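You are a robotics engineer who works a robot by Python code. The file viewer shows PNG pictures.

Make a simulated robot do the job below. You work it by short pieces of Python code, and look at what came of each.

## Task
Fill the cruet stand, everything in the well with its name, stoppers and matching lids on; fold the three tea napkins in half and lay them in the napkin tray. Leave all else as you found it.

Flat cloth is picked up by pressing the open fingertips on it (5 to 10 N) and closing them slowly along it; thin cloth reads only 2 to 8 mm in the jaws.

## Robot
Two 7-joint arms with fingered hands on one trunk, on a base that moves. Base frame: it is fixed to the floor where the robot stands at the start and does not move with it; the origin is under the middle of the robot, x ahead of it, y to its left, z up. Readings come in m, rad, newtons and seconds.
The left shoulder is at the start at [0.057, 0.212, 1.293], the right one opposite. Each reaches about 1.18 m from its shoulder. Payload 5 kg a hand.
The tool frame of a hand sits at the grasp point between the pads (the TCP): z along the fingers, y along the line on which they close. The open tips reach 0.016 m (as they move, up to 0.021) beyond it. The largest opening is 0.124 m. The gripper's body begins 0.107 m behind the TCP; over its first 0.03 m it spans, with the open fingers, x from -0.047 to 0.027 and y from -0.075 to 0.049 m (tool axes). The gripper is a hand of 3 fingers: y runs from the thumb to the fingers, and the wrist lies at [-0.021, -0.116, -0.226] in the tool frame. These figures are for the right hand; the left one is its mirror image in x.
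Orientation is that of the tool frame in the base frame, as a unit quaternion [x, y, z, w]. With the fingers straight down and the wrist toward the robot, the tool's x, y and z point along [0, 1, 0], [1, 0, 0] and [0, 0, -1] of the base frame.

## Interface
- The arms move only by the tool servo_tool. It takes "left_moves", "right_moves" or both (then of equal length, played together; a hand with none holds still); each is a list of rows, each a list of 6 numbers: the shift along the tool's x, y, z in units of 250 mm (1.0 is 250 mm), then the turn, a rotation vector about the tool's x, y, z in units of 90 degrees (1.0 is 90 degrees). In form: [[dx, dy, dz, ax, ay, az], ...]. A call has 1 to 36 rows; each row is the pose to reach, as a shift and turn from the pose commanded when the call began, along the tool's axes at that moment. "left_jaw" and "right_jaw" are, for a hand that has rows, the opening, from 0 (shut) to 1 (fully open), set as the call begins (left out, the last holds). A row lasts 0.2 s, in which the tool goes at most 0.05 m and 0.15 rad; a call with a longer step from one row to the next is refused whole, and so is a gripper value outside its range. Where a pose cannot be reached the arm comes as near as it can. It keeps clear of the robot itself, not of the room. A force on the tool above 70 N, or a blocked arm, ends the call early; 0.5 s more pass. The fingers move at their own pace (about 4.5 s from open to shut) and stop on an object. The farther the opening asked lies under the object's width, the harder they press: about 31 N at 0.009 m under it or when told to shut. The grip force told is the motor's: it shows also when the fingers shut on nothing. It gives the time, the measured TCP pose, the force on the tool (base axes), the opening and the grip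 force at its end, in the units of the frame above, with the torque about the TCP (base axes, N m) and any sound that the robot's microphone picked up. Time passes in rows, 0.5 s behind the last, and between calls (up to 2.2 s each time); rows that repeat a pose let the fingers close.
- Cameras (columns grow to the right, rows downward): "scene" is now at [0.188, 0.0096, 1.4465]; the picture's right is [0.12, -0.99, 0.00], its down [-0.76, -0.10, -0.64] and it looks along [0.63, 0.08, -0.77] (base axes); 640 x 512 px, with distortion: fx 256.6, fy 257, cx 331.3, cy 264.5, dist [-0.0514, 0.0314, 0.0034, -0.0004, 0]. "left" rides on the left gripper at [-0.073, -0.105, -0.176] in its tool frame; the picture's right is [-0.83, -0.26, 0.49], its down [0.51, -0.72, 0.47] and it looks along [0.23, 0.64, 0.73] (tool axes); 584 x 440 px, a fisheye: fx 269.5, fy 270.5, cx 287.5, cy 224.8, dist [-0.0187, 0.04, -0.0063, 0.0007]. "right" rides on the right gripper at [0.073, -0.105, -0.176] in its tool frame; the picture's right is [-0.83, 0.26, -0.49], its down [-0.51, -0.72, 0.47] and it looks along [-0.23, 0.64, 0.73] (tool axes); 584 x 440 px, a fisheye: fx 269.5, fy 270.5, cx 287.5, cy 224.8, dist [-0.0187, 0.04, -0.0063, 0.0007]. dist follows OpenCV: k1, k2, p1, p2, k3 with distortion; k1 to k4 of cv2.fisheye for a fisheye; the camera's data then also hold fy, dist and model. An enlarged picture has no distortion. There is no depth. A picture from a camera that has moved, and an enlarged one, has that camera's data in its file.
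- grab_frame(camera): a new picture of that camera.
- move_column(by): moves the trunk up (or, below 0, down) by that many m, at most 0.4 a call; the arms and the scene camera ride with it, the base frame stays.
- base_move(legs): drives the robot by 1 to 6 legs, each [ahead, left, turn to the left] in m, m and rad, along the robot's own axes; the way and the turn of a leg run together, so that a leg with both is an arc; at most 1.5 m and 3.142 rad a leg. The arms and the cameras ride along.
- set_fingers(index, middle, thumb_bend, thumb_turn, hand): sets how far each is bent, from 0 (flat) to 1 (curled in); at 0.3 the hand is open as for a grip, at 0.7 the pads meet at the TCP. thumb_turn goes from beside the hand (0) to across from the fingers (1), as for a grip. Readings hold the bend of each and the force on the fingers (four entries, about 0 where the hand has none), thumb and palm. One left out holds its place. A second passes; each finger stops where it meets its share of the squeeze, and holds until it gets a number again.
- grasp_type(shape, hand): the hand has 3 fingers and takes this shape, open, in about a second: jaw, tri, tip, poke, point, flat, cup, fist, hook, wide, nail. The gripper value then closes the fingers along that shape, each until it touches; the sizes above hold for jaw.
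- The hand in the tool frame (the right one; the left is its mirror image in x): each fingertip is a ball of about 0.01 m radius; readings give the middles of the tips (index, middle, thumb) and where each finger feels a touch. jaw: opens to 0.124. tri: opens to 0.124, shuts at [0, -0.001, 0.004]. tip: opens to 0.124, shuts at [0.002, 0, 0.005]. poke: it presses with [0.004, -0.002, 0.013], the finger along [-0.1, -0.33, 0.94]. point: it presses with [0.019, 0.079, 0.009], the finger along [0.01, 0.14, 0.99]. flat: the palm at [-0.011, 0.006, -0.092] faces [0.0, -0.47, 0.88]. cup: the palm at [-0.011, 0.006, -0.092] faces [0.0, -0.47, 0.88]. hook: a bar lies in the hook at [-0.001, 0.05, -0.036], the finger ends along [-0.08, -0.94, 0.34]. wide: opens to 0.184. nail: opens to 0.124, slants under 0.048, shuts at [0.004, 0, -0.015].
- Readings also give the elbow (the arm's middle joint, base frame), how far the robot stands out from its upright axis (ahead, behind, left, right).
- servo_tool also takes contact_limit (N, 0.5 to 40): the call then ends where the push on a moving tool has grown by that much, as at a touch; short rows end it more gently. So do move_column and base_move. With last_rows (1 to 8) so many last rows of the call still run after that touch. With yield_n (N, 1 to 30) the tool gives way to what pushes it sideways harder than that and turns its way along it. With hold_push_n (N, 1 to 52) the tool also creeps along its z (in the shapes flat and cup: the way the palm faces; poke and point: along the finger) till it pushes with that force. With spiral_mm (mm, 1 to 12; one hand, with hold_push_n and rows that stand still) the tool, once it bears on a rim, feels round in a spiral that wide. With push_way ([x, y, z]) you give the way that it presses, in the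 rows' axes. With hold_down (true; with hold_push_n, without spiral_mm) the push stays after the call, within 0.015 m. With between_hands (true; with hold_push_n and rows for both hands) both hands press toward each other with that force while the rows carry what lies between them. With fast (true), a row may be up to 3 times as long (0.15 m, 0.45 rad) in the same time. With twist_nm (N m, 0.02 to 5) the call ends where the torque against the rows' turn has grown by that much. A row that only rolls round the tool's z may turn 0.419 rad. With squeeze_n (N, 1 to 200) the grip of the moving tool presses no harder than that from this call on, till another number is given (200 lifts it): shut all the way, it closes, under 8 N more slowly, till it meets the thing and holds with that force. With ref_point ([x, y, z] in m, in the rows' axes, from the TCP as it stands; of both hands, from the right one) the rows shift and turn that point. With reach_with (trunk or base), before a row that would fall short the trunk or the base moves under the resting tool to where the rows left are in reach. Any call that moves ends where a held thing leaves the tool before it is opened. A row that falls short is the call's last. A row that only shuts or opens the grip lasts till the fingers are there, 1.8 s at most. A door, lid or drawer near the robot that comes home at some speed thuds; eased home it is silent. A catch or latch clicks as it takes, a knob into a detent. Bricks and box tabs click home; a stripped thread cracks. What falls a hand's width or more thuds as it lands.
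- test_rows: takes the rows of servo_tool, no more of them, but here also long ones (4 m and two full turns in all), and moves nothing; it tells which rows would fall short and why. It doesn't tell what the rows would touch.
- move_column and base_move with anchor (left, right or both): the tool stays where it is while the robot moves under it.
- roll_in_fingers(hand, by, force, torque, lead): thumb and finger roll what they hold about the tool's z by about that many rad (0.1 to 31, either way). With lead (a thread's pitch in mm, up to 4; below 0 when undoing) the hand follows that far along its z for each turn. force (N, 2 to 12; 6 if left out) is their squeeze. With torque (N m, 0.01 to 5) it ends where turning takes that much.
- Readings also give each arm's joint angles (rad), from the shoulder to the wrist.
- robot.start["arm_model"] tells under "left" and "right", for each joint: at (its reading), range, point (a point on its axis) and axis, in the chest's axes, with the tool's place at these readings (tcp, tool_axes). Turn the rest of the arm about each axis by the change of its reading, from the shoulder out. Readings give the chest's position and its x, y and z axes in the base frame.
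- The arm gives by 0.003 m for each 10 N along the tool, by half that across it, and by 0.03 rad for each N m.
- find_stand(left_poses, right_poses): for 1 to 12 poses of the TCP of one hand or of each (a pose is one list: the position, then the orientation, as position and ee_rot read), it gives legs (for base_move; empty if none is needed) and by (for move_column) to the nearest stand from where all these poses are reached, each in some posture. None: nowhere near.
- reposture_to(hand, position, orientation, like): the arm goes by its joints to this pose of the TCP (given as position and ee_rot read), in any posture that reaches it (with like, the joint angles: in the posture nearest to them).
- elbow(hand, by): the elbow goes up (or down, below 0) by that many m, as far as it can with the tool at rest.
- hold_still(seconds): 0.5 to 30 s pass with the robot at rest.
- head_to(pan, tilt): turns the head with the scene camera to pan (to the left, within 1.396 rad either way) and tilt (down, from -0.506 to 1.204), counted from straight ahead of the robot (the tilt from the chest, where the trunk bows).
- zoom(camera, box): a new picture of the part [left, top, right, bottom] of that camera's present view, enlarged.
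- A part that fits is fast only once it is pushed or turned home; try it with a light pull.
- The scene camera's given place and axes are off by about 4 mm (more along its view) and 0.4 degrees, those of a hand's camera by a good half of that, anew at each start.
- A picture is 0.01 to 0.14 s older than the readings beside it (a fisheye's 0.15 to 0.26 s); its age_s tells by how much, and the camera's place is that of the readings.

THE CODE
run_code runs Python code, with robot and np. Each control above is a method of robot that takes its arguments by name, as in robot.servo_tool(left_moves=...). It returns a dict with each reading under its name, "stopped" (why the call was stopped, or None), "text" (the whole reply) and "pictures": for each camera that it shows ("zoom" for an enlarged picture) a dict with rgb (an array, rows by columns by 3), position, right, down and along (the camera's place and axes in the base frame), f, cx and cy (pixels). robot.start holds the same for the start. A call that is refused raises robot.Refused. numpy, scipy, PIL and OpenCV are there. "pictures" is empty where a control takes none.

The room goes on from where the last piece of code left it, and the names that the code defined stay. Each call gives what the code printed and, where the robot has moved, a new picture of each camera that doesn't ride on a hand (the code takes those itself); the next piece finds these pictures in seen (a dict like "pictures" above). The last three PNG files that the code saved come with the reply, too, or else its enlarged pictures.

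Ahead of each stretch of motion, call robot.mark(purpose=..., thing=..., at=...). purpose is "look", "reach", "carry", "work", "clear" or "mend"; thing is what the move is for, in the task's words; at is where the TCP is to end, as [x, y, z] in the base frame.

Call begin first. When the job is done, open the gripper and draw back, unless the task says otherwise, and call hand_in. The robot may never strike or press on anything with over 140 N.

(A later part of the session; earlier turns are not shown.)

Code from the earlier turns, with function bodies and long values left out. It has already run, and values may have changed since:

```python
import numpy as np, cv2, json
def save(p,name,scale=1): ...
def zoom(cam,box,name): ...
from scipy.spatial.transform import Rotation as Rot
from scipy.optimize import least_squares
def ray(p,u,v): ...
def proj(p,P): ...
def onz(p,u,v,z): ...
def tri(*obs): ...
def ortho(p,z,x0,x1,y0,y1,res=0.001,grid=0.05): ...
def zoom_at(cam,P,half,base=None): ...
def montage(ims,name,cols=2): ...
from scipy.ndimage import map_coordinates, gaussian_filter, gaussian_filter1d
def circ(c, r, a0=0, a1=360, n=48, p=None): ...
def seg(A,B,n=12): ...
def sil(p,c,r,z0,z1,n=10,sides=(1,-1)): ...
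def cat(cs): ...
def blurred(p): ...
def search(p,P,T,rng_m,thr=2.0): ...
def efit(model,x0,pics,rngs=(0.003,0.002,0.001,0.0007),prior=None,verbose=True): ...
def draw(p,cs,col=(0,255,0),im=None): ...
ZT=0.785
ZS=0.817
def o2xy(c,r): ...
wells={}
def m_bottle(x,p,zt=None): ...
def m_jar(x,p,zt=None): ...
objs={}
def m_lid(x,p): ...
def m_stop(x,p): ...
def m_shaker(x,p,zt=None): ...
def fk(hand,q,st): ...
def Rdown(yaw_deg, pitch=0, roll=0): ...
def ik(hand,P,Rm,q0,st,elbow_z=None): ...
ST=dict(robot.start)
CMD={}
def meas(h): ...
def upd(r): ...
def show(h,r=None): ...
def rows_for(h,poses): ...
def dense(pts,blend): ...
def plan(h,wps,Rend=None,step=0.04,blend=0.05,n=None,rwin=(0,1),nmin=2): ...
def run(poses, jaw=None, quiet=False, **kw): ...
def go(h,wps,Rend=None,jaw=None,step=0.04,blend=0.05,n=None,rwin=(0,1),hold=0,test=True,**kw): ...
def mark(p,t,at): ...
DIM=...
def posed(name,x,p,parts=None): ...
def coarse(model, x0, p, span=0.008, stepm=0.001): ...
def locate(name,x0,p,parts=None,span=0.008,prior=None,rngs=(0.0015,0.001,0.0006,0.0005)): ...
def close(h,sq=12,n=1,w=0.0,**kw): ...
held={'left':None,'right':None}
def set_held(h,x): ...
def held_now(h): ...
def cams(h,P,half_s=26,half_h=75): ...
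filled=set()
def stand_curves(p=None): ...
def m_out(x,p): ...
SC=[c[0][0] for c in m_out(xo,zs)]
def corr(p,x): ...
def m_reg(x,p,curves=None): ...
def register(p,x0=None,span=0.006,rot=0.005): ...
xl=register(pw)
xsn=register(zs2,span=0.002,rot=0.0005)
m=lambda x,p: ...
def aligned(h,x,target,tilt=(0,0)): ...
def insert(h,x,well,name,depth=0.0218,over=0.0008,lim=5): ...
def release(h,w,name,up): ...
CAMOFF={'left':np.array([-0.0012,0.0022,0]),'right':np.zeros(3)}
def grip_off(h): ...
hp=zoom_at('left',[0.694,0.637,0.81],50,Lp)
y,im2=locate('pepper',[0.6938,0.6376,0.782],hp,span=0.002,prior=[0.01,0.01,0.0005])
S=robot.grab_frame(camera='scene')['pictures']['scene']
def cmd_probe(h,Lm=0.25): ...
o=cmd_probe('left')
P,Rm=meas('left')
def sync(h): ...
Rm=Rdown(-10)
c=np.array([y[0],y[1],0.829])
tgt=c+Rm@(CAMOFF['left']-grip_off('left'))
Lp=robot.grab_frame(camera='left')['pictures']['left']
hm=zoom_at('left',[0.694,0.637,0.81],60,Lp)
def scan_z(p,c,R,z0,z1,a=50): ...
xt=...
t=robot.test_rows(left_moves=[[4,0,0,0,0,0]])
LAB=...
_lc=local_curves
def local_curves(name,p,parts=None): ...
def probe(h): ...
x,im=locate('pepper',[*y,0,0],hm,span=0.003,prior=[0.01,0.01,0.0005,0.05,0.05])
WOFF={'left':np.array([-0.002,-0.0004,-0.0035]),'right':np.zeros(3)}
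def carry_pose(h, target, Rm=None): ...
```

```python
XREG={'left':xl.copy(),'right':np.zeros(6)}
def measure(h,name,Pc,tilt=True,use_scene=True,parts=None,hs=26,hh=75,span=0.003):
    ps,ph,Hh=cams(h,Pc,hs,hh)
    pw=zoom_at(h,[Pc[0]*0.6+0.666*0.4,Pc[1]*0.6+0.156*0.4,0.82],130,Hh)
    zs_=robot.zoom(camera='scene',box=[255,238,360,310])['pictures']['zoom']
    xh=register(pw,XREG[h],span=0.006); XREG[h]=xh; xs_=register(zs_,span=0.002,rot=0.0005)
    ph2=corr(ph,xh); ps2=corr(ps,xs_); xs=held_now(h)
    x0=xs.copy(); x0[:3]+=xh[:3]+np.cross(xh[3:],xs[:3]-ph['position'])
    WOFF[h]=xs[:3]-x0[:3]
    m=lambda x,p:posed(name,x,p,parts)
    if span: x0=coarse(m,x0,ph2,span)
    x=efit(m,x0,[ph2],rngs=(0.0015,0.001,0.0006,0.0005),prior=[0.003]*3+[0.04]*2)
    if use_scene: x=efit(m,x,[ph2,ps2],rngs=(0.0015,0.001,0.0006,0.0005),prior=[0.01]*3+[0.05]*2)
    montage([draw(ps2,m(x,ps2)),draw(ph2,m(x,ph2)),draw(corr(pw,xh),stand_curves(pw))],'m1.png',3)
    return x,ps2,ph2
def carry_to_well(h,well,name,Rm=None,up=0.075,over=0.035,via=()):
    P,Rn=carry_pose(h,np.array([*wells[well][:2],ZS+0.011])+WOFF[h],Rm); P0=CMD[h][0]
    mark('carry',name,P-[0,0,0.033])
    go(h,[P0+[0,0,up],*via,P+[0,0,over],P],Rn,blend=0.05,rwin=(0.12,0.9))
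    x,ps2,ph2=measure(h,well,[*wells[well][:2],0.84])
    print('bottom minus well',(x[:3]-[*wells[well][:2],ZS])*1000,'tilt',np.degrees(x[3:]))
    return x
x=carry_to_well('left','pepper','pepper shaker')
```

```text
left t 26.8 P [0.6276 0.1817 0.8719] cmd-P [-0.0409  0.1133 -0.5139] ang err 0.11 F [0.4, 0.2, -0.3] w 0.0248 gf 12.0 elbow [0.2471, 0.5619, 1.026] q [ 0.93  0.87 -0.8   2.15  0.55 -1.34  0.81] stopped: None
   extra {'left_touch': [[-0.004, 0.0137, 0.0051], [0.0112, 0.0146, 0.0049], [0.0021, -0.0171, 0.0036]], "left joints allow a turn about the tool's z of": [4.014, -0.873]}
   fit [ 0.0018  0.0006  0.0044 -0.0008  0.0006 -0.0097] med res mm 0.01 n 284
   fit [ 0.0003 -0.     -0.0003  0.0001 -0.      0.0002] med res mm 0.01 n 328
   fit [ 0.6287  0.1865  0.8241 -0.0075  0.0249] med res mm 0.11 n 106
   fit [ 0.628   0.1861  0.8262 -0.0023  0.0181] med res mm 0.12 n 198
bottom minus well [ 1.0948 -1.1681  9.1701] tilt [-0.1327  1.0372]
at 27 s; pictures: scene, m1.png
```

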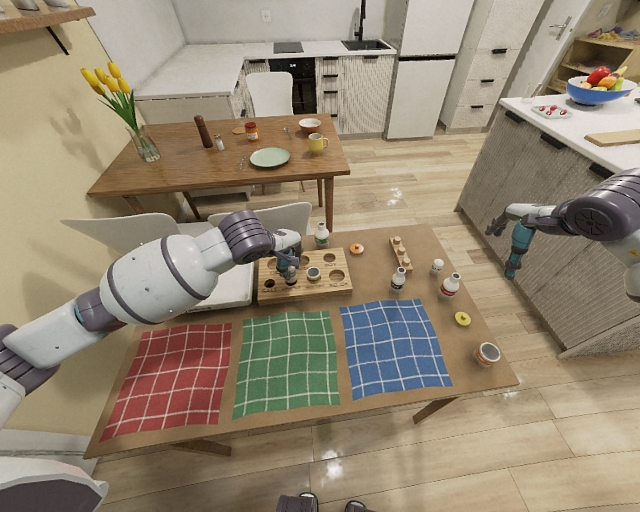

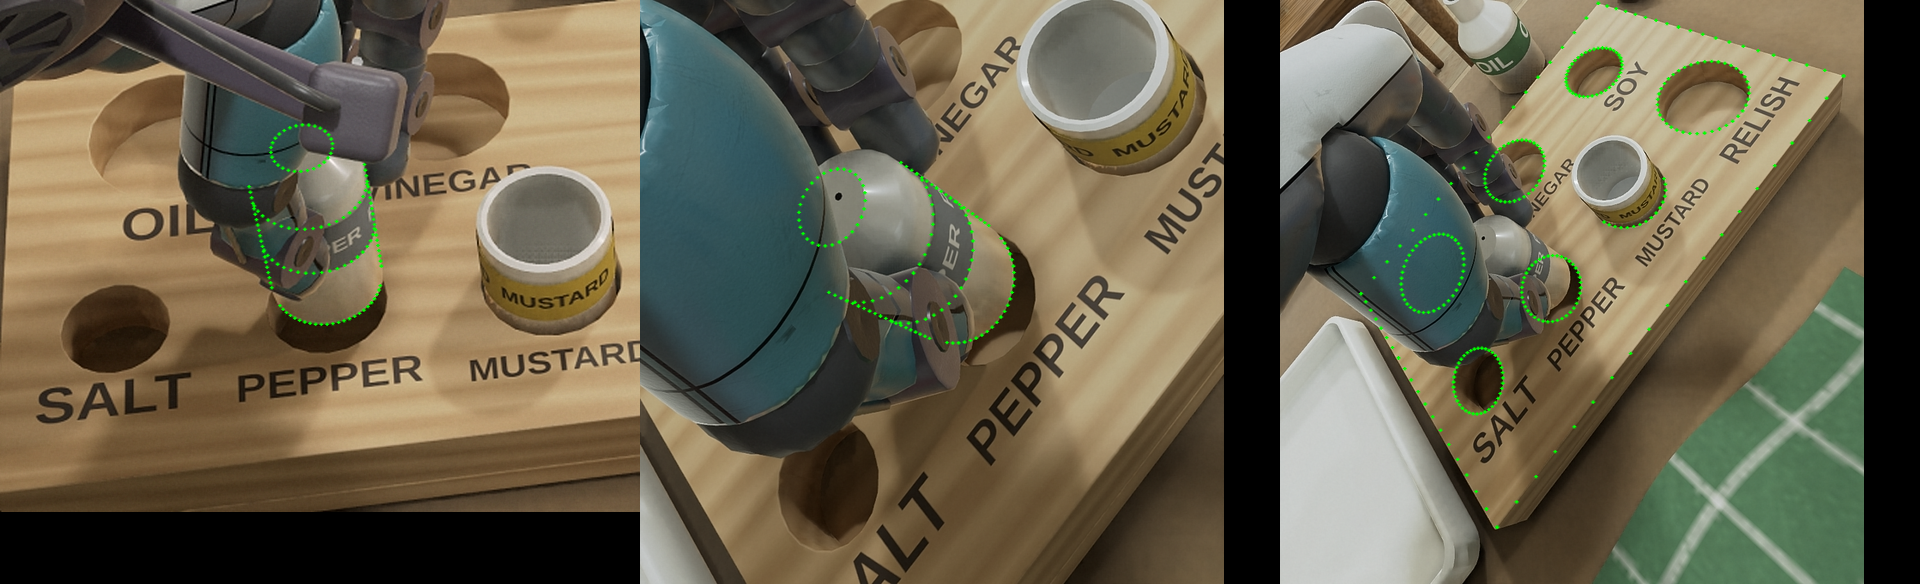

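```python
x[:3]+=[-0.0004,-0.0002,0.0008]
r=insert('left',x,'pepper','pepper shaker',over=0.0003)
```

```text
left t 29.7 P [0.6263 0.1831 0.8424] cmd-P [-0.2849 -0.0272 -3.056 ] ang err 0.04 F [0.2, -0.2, 0.9] w 0.0252 gf 11.5 elbow [0.235, 0.561, 1.016] q [ 0.88  0.87 -0.82  2.13  0.48 -1.28  0.81] stopped: stopped in row 10 (left hand): the force on the tool changed by as much as was asked; the commanded pose now lies on the row's line, as far along as the tool got
   extra {'left_touch': [[-0.0037, 0.014, 0.0046], [0.0108, 0.0147, 0.0055], [0.0019, -0.017, 0.0027]], "left joints allow a turn about the tool's z of": [4.014, -1.047], 'stopped in row 10 (left hand)': "the force on the tool changed by as much as was asked; the commanded pose now lies on the row's line, as far along as the tool got"}
   depth reached mm 19.043988843226668 ff [6.5, 4.0, 0.0, 0.0, 10.1, 0.1]
at 30 s; pictures: scene
```

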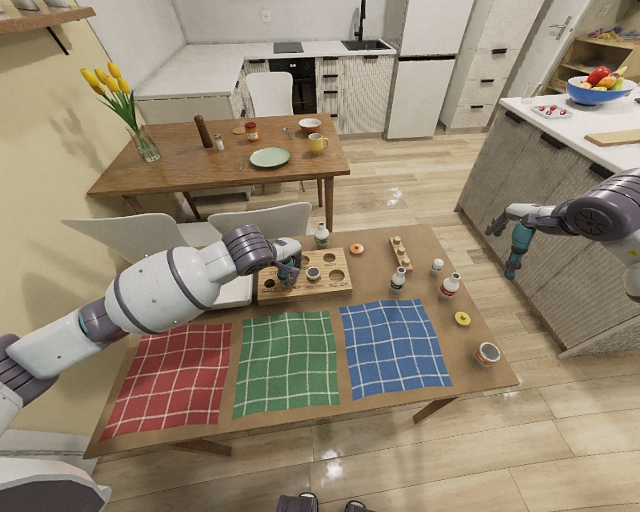

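```python
probe('left'); filled.add('pepper')
x,ps2,ph2=measure('left','pepper',[*wells['pepper'][:2],0.83],parts=['label','top'],span=0)
print((x[:3]-[*wells['pepper'][:2],ZS])*1000,np.degrees(x[3:]))
```

```text
fit [ 0.0018  0.001   0.0044 -0.0024 -0.0005 -0.0109] med res mm 0.01 n 263
   fit [ 0.0003 -0.0001 -0.0004  0.      0.      0.    ] med res mm 0.01 n 290
   fit [ 0.6276  0.1866  0.798  -0.0128 -0.0075] med res mm 0.10 n 53
   fit [ 0.6274  0.1868  0.7976 -0.0114  0.0026] med res mm 0.15 n 104
[  0.5131  -0.5049 -19.4173] [-0.6532  0.1465]
at 30 s; pictures: scene, m1.png
```

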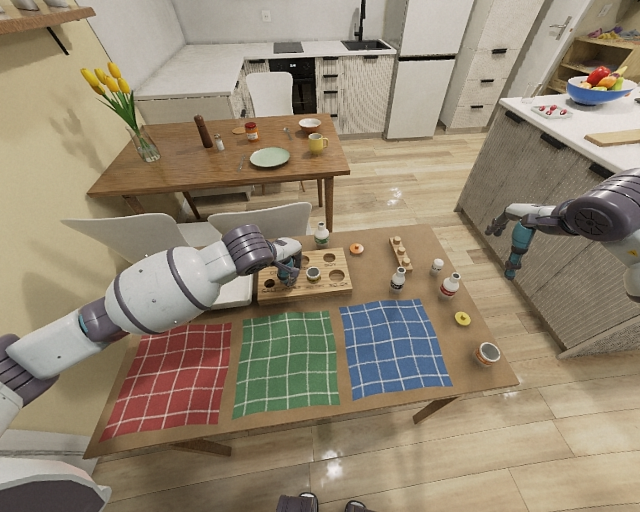

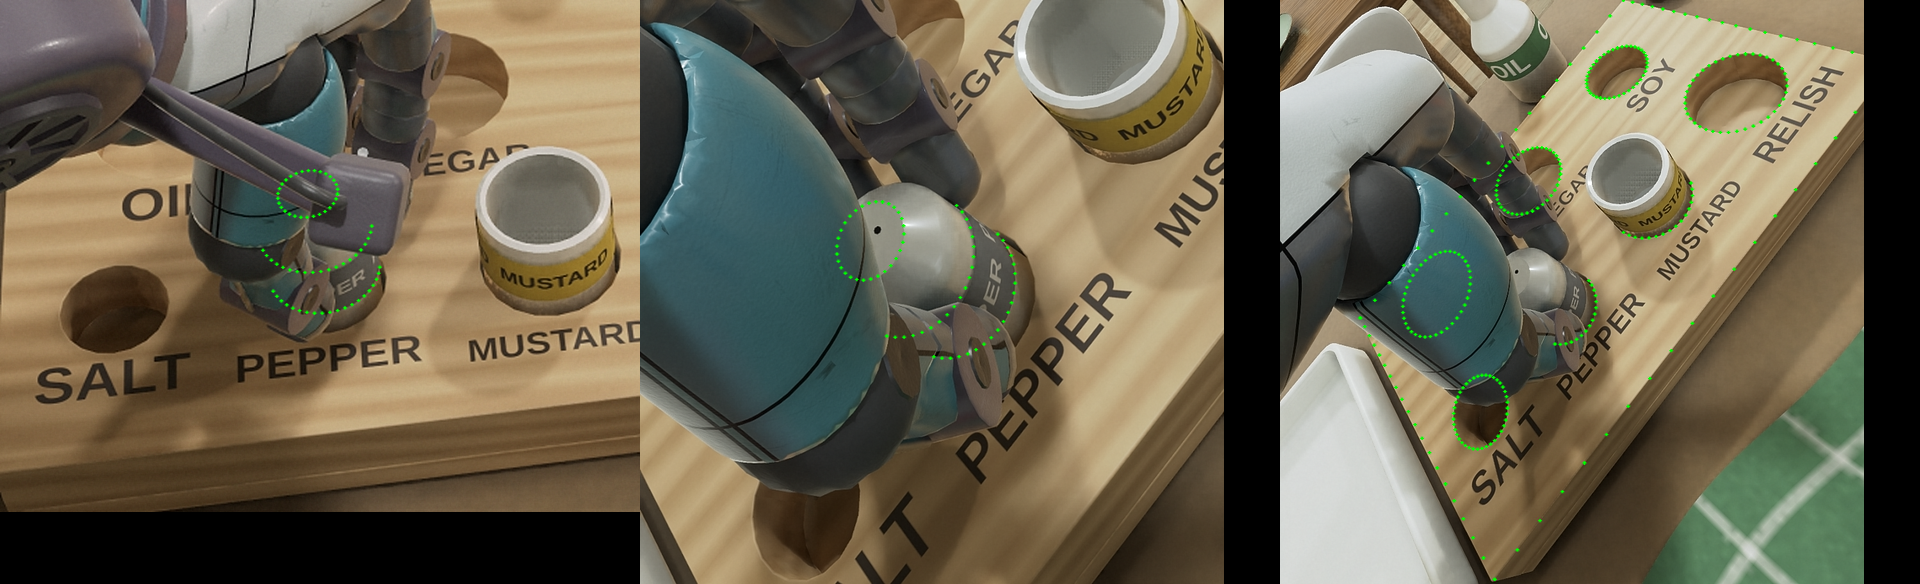

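```python
release('left',0.052,'pepper shaker',0.07); held['left']=None
P0=CMD['left'][0]; mark('clear','pepper shaker',[0.64,0.46,0.96])
go('left',[P0+[0,0,0.10],[0.64,0.46,0.96]],Rdown(-10),blend=0.05,rwin=(0.2,1))
probe('right')
Rm=Rdown(28); c=np.array([0.4661,-0.3479,0.829]); tgt=c-Rm@grip_off('right')
mark('reach','relish jar',tgt)
go('right',[tgt+[0.02,0,0.12],tgt+[0,0,0.06]],Rm,jaw=0.074,blend=0.06)
Rp=robot.grab_frame(camera='right')['pictures']['right']
hp=zoom_at('right',[0.466,-0.348,0.81],60,Rp)
y,im2=locate('relish',[0.4661,-0.3479,0.785],hp,span=0.008)
montage([im2,Rp],'m1.png')
```

```text
left t 34.1 P [0.6404 0.4609 0.9601] cmd-P [-0.4 -0.9 -0.1] ang err 0.34 F [0.1, -0.1, 0.1] w 0.0511 gf 0.0 elbow [0.126, 0.6803, 1.213] q [ 0.79  1.4  -0.54  1.98  1.13 -0.92  0.4 ] stopped: None
   extra {"left joints allow a turn about the tool's z of": [3.316, -2.443]}
right t 36.1 P [ 0.4656 -0.3453  0.8894] cmd-P [-0.4669  0.2836 -0.4   ] ang err 0.15 F [-0.2, 0.0, 0.2] w 0.0738 gf 0.0 elbow [0.093, -0.6889, 1.3252] q [ 0.27  1.68 -0.46  2.36 -2.36  0.54 -2.46] stopped: None
   extra {"right joints allow a turn about the tool's z of": [1.571, -0.349]}
   fit [ 0.4593 -0.347   0.7828] med res mm 0.07 n 169
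at 36 s; pictures: scene, m1.png
```

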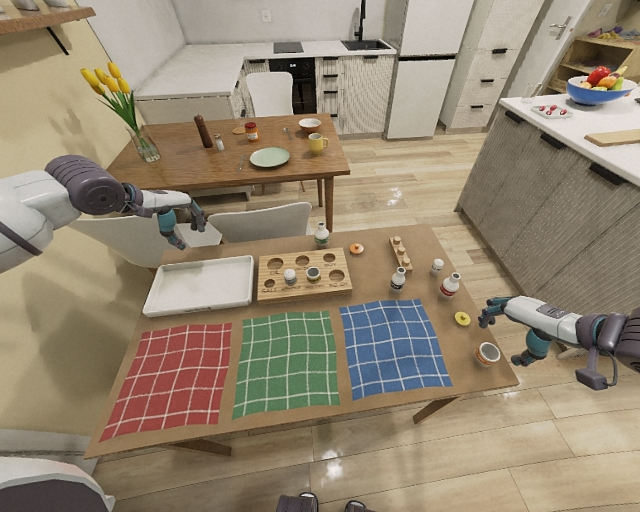

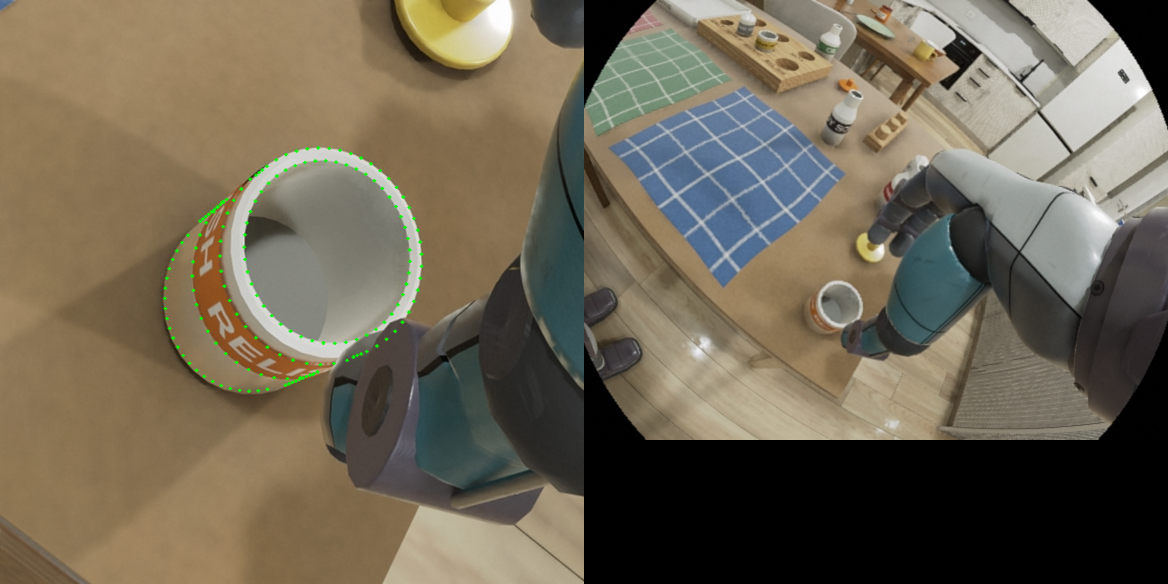

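```python
def tips_centre(h,R):
    T=np.array(ST[h+'_fingertips'])[:,:2]
    s=least_squares(lambda c:np.linalg.norm(T-c[:2],axis=1)-c[2],[0,0,R+0.01]); return s.x
def pick(h,name,label,c,Rm,zc,sq=12,look=None,parts=None):
    sync(h); tgt=np.array([c[0],c[1],zc])+Rm@(CAMOFF[h]-grip_off(h))
    mark('reach',label,tgt)
    go(h,[tgt+[0,0,min(0.03,(CMD[h][0][2]-zc)*0.6)],tgt],Rm,step=0.02,blend=0.02,rwin=(0,0.6))
    r=close(h,sq); probe(h)
    Hh=robot.grab_frame(camera=h)['pictures'][h]
    hm=zoom_at(h,[c[0],c[1],(c[2]+zc)/2+0.005],look or 62,Hh)
    x,im=locate(name,[*c[:3],0,0],hm,span=0.004,parts=parts,prior=[0.01,0.01,0.001,0.04,0.04])
    set_held(h,x); o,a=held[h]; cg=o+a*((0.005-o[2])/a[2]); tc=tips_centre(h,DIM[name]['R'])
    print('   held',held[h],'axis at tips',cg,'tips circle',tc)
    montage([im],'m2.png',1); return x
x=pick('right','relish','relish jar',[0.461,-0.3472,0.7828],Rdown(28),0.829)
```

```text
right t 37.7 P [ 0.4601 -0.3449  0.8284] cmd-P [-0.0669  0.5836  0.6   ] ang err 0.30 F [0.3, 0.3, 0.0] w 0.0745 gf 0.1 elbow [0.0841, -0.6889, 1.2583] q [ 0.24  1.54 -0.49  2.3  -2.46  0.56 -2.5 ] stopped: None
   extra {"right joints allow a turn about the tool's z of": [0.698, -0.175]}
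right t 40.0 P [ 0.4603 -0.3445  0.8285] cmd-P [-0.2669  0.1836  0.5   ] ang err 0.28 F [0.1, 0.4, 0.0] w 0.0364 gf 11.9 elbow [0.0841, -0.6888, 1.257] q [ 0.24  1.54 -0.49  2.3  -2.46  0.56 -2.5 ] stopped: None
   extra {'left_mean force': [0.49, -0.07, 0.02], 'right_mean force': [0.13, 0.21, 0.16], 'right_touch': [[0.0055, 0.0205, 0.0045], [-0.011, 0.0194, 0.0047], [-0.0008, -0.0238, 0.0043]], "right joints allow a turn about the tool's z of": [0.698, -0.175]}
   tips [[0.0083, 0.0272, 0.0046], [-0.0163, 0.0258, 0.0055], [0.0, -0.0328, 0.004]] ff [7.5, 4.3, 0.0, 0.0, 11.8, 0.0]
   fit [ 0.4601 -0.3461  0.782   0.0151  0.0125] med res mm 0.09 n 139
   held (array([-0.0012, -0.0007,  0.0465]), array([-0.0212,  0.0005, -0.9998])) axis at tips [-0.0021 -0.0007  0.005 ] tips circle [-0.0024 -0.0019  0.031 ]
at 40 s; pictures: scene, m2.png
```

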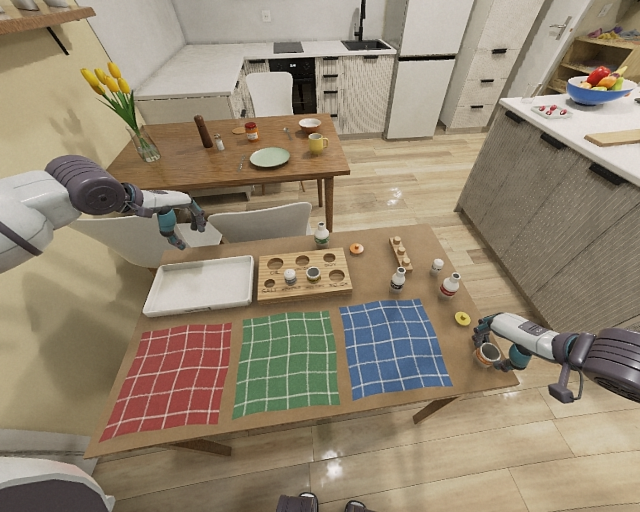

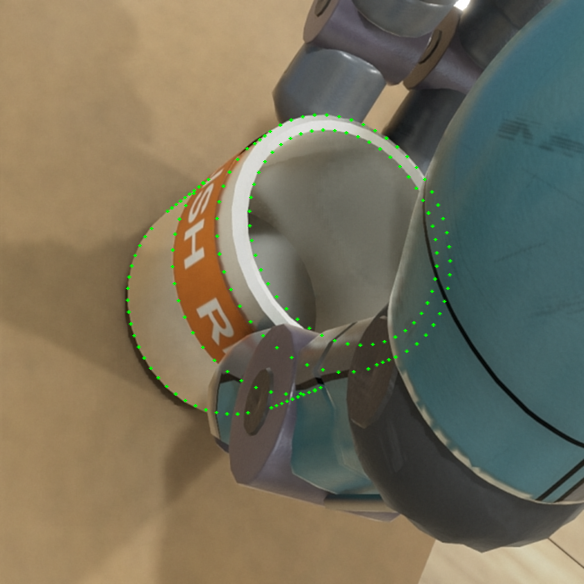

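```python
CAMOFF['right']=np.array([-0.0009,0.0002,0]); WOFF['right']=np.array([-0.004,0,-0.002])
x=carry_to_well('right','relish','relish jar',via=[[0.54,-0.08,0.915]])
```

```text
right t 43.6 P [0.659  0.0544 0.8729] cmd-P [ 0.4597  0.3212 -0.4685] ang err 0.15 F [0.1, 0.2, -0.5] w 0.0364 gf 11.8 elbow [0.3759, -0.3999, 0.9882] q [ 1.15  0.47 -1.04  1.95 -2.63  1.38 -2.48] stopped: None
   extra {'right_touch': [[0.0049, 0.0194, 0.005], [-0.0108, 0.0199, 0.0047], [-0.0009, -0.0239, 0.0039]], "right joints allow a turn about the tool's z of": [5.411, -0.524]}
   fit [ 0.0051 -0.0035  0.0024  0.0013 -0.0017 -0.0035] med res mm 0.02 n 285
   fit [ 0.0001 -0.0001  0.0001  0.      0.0002 -0.0001] med res mm 0.02 n 311
   fit [0.6641 0.0484 0.829  0.0051 0.0165] med res mm 0.11 n 137
   fit [0.6657 0.0484 0.8261 0.0043 0.0167] med res mm 0.16 n 274
bottom minus well [ 1.8703 -4.0994  9.1046] tilt [0.2449 0.9593]
at 44 s; pictures: scene, m1.png
```

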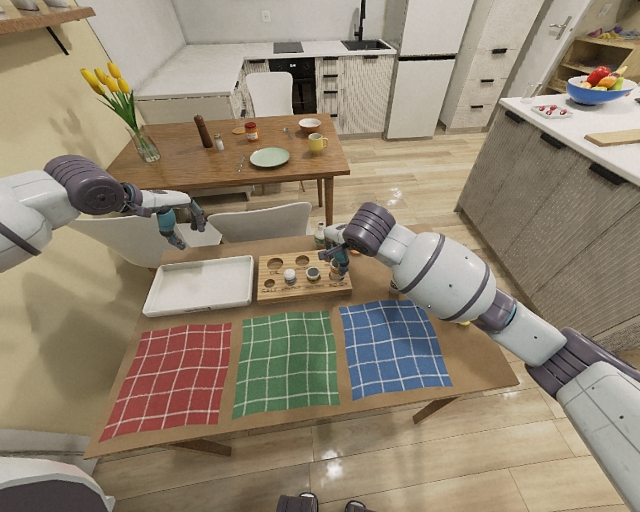

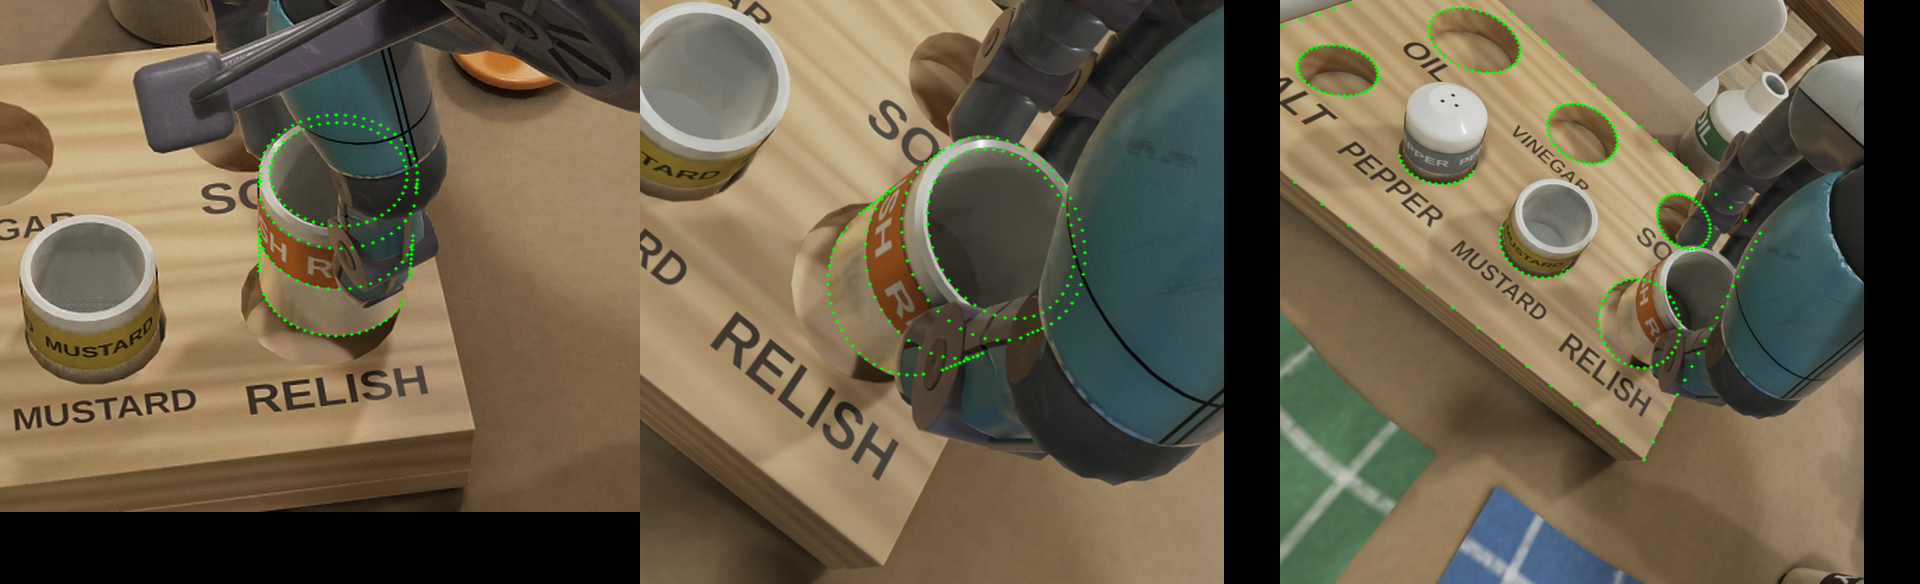

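```python
x[:3]=[0.6645,0.0484,0.8284]
r=insert('right',x,'relish','relish jar',depth=0.0205,over=0.0008)
```

```text
right t 45.8 P [0.6578 0.0586 0.8406] cmd-P [ 0.2295  0.3762 -0.8898] ang err 0.07 F [0.2, -0.3, 0.6] w 0.0371 gf 12.0 elbow [0.367, -0.398, 0.977] q [ 1.12  0.47 -1.08  1.92 -2.69  1.32 -2.47] stopped: None
   extra {'right_touch': [[0.0056, 0.0194, 0.0054], [-0.0114, 0.0198, 0.0043], [-0.0005, -0.0231, 0.0042]], "right joints allow a turn about the tool's z of": [5.934, -0.524]}
   depth reached mm 20.410237152211906 ff [7.8, 5.5, 0.0, 0.0, 12.4, 0.0]
at 46 s; pictures: scene
```

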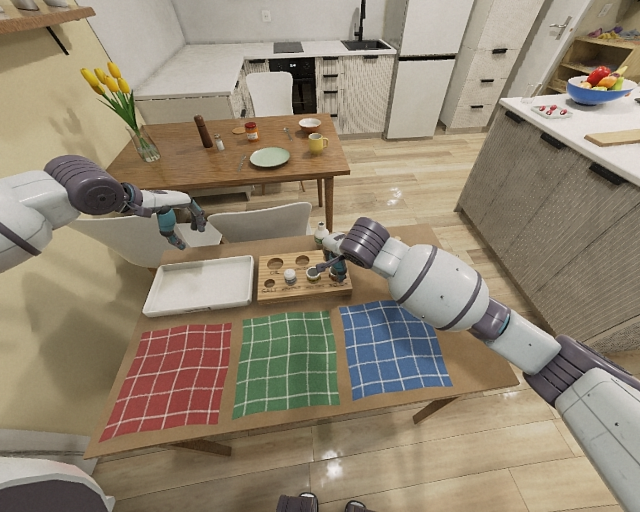

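```python
release('right',0.06,'relish jar',0.05); held['right']=None; filled.add('relish'); probe('right')
Rm=Rdown(25); c=np.array([0.803,0.001,0.81]); tgt=c+Rm@(CAMOFF['right']-grip_off('right'))
P0=CMD['right'][0]
go('right',[P0+[0,0,0.036]],n=3,test=False)
mark('reach','orange lid',tgt)
go('right',[P0+[0,0,0.06],tgt+[0,0,0.07],tgt+[0,0,0.045]],Rm,jaw=0.034,blend=0.04,step=0.03)
Rp=robot.grab_frame(camera='right')['pictures']['right']
hp=zoom_at('right',[0.803,0.001,0.80],48,Rp)
y,im2=locate('olid',[0.803,0.001,0.793],hp,span=0.006)
Lp=robot.grab_frame(camera='left')['pictures']['left']
lz=zoom_at('left',[0.803,0.001,0.80],48,Lp)
montage([im2,Rp,Lp,lz],'m1.png')
```

```text
right t 48.2 P [0.6577 0.0587 0.8765] cmd-P [ 0.3775  0.1336 -0.5525] ang err 0.08 F [0.4, 0.1, 0.0] w 0.0594 gf 0.0 elbow [0.378, -0.398, 0.988] q [ 1.16  0.46 -1.05  1.96 -2.65  1.38 -2.47] stopped: None
   extra {"right joints allow a turn about the tool's z of": [1.047, -0.524]}
right t 50.5 P [0.803  0.0031 0.8553] cmd-P [-0.2531  0.0991 -0.3   ] ang err 0.27 F [0.2, 0.1, 0.3] w 0.0346 gf 0.0 elbow [0.415, -0.395, 1.0319] q [ 1.28  0.46 -1.05  1.58 -2.48  1.16 -2.62] stopped: None
   extra {"right joints allow a turn about the tool's z of": [5.76, -0.349]}
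   fit [0.8045 0.0024 0.7926] med res mm 0.06 n 83
at 50 s; pictures: scene, m1.png
```

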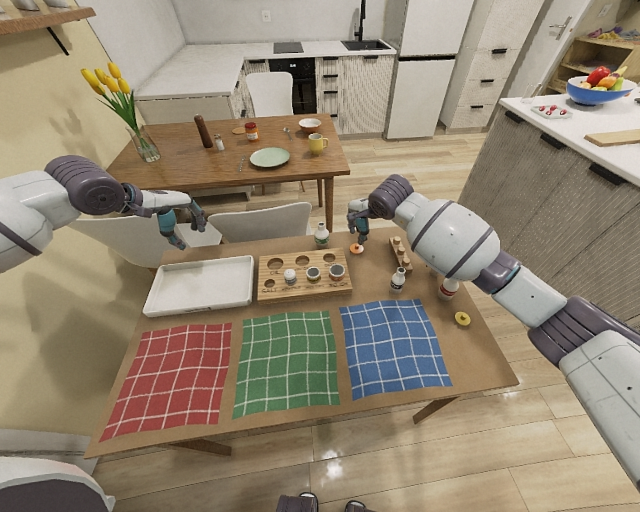

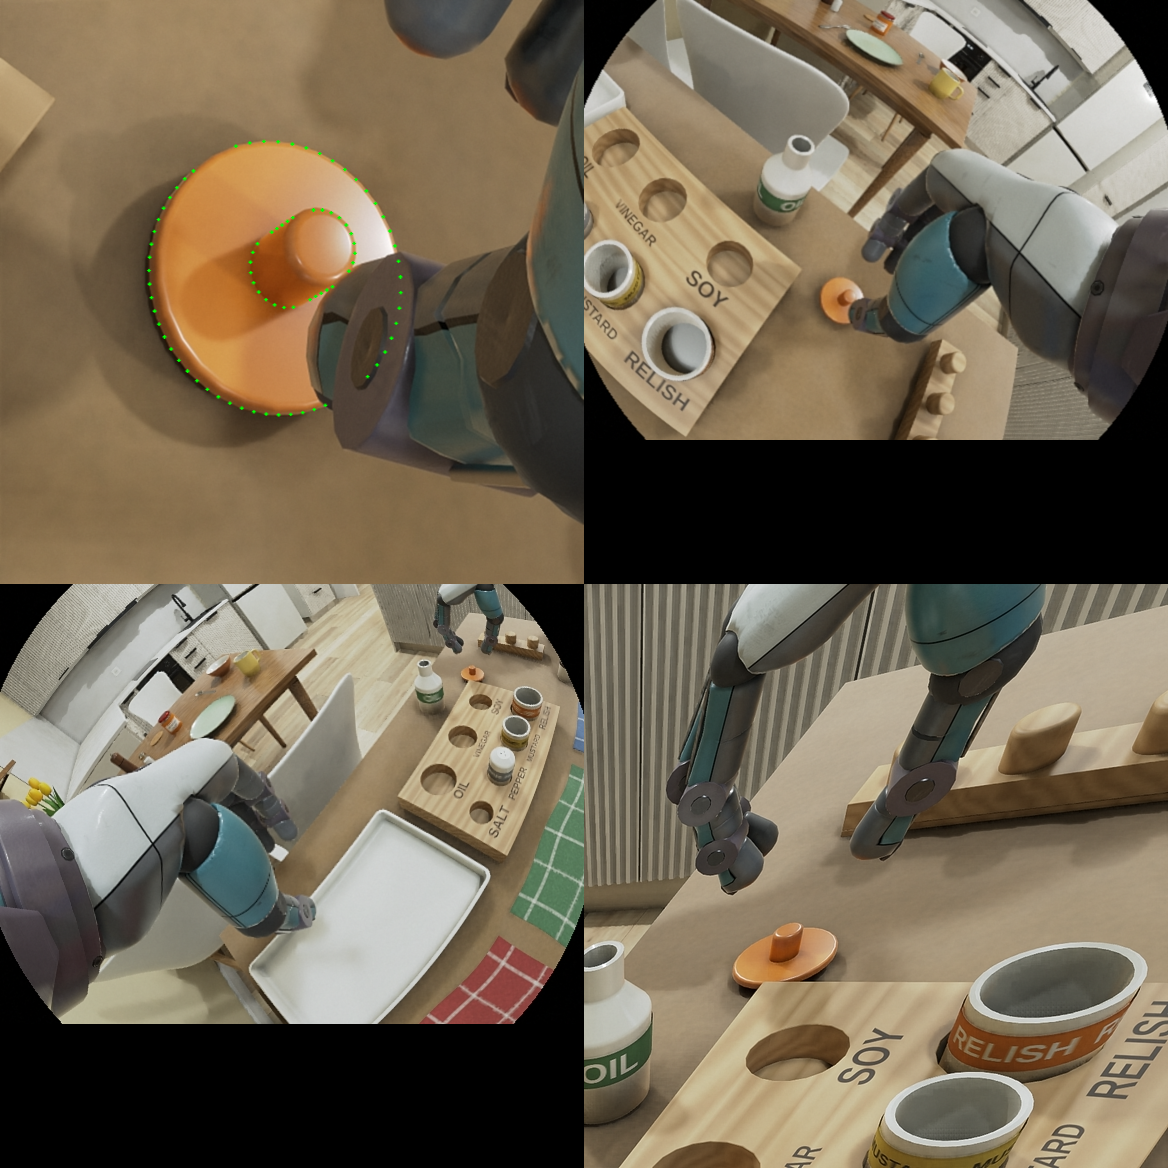

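```python
def reg_cam(cam,half=None,P=(0.666,0.156,0.82),span=0.006):
    B=robot.grab_frame(camera=cam)['pictures'][cam]
    if cam=='scene':
        pw=robot.zoom(camera='scene',box=[255,238,360,310])['pictures']['zoom']; x=register(pw,span=0.002,rot=0.0005)
    else:
        uv=proj(B,np.array(SC)); H,W=B['rgb'].shape[:2]
        lo=np.clip(uv.min(0)-5,0,None); hi=np.minimum(uv.max(0)+5,[W,H]); cc=(lo+hi)/2; hf=min(130,(hi-lo).max()/2)
        l=int(np.clip(cc[0]-hf,0,W-2*hf)); t=int(np.clip(cc[1]-hf,0,H-2*hf))
        pw=robot.zoom(camera=cam,box=[l,t,int(l+2*hf),int(t+2*hf)])['pictures']['zoom']
        x=register(pw,XREG[cam],span=span); XREG[cam]=x
    return B,x,draw(corr(pw,x),stand_curves(pw))
BL,xL,iL=reg_cam('left'); BR,xR,iR=reg_cam('right'); BS,xS,iS=reg_cam('scene')
def views(P,hs=20,hl=28,hr=50,which='slr'):
    o=[]
    if 's' in which: o.append(corr(zoom_at('scene',P,hs,BS),xS))
    if 'l' in which: o.append(corr(zoom_at('left',P,hl,BL),xL))
    if 'r' in which: o.append(corr(zoom_at('right',P,hr,BR),xR))
    return o
vs=views([0.8077,-0.0018,0.80])
xx=efit(m_lid,objs['olid'],vs,rngs=(0.0015,0.001,0.0006))
ims=[draw(p,m_lid(xx,p)) for p in vs]
RIM={}
m_rim=lambda x,p:[circ(x[:3],x[3],80,280,30,p),circ(x[:3],x[4])]
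for k in ('relish','mustard'):
    vs=views([*wells[k][:2],0.84])
    RIM[k]=efit(m_rim,[*wells[k][:2],0.8455,DIM[k]['R'],DIM[k]['ri']],vs,rngs=(0.0015,0.001,0.0006,0.0005))
    if k=='relish': ims+=[draw(p,m_rim(RIM[k],p)) for p in vs]
montage(ims,'m1.png',3); montage([iL,iR,iS],'m2.png',3)
```

```text
fit [ 0.0015 -0.0037  0.0041  0.0012 -0.0004 -0.0112] med res mm 0.01 n 293
   fit [ 0.0033 -0.0043  0.0023  0.0017 -0.0008 -0.0019] med res mm 0.02 n 218
   fit [ 0.0004 -0.0001 -0.0003  0.0001  0.0001  0.0001] med res mm 0.01 n 294
   fit [ 0.8083 -0.0017  0.0241  0.7941  0.0069  0.8102] med res mm 0.13 n 225
   fit [0.6626 0.0518 0.8468 0.0233 0.0202] med res mm 0.07 n 234
   fit [0.6451 0.121  0.8469 0.0203 0.0172] med res mm 0.06 n 234
at 50 s; pictures: m1.png, m2.png
```

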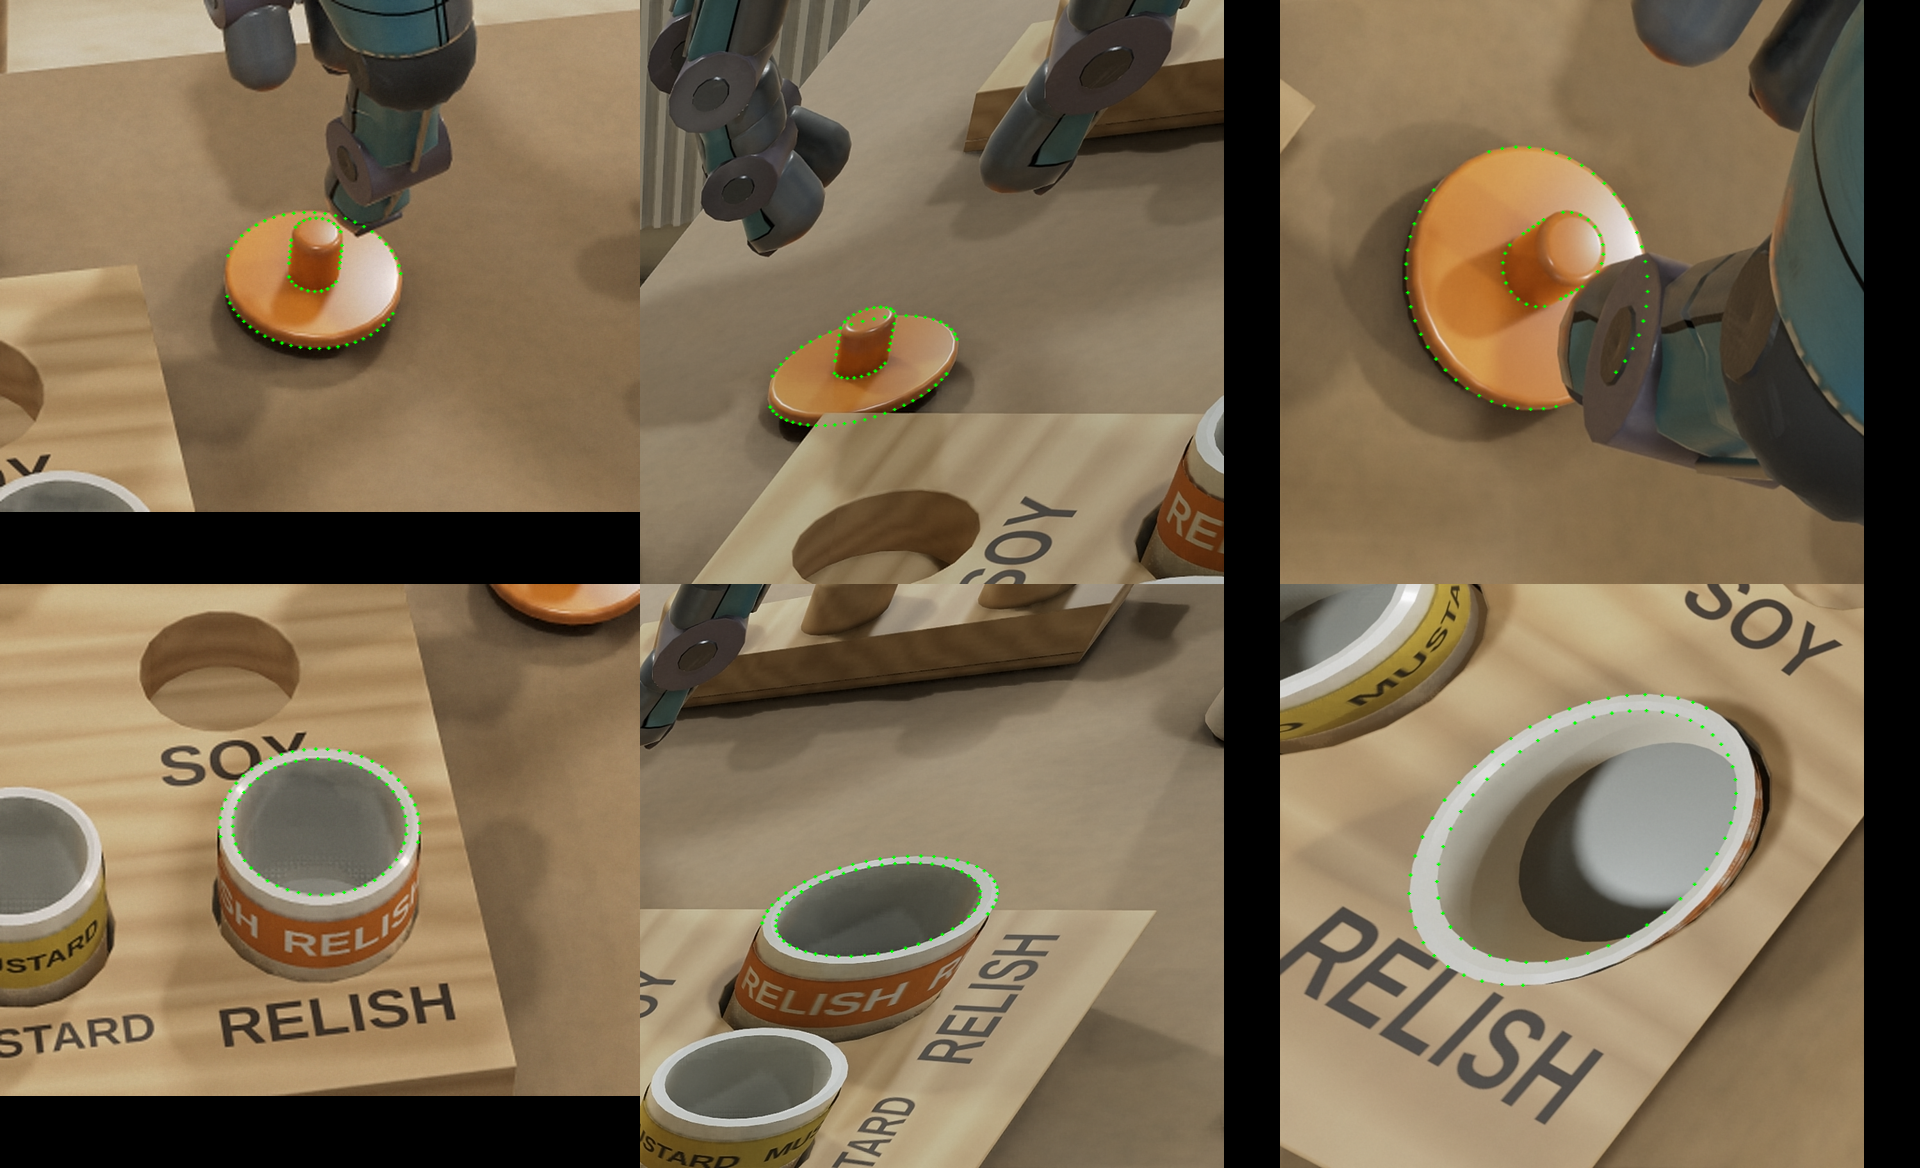

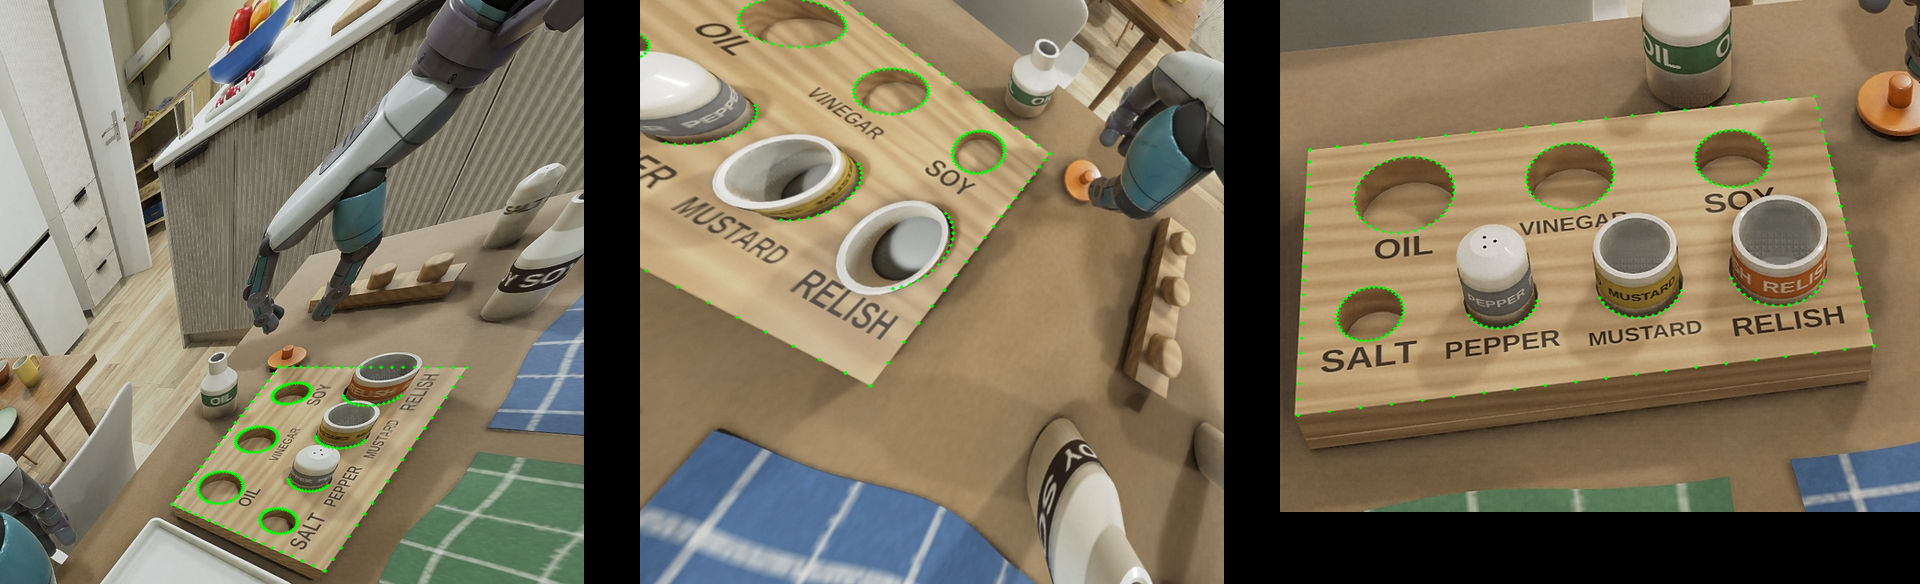

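```python
def told2W(xh,B,P): return np.array(P)+xh[:3]+np.cross(xh[3:],np.array(P)-B['position'])
def ball(p,c,r=0.01,n=40):
    d=np.array(c)-p['position']; d/=np.linalg.norm(d); e1=np.cross(d,[0,0,1.]); e1/=np.linalg.norm(e1); e2=np.cross(d,e1)
    a=np.linspace(0,2*np.pi,n,endpoint=False)[:,None]
    return c+r*(np.cos(a)*e1+np.sin(a)*e2), -np.sin(a)*e1+np.cos(a)*e2
P,Rm=meas('right'); T=[told2W(xR,BR,P+Rm@np.array(t)) for t in ST['right_fingertips']]
print(np.array(T))
vs=views(np.mean(T,0),hs=18,hl=22,hr=65)
montage([draw(p,[ball(p,t) for t in T]) for p in vs],'m1.png',3)
```

```text
[[ 0.827   0.0183  0.8529]
 [ 0.8379 -0.004   0.8526]
 [ 0.7809 -0.0129  0.8539]]
at 50 s; pictures: m1.png
```

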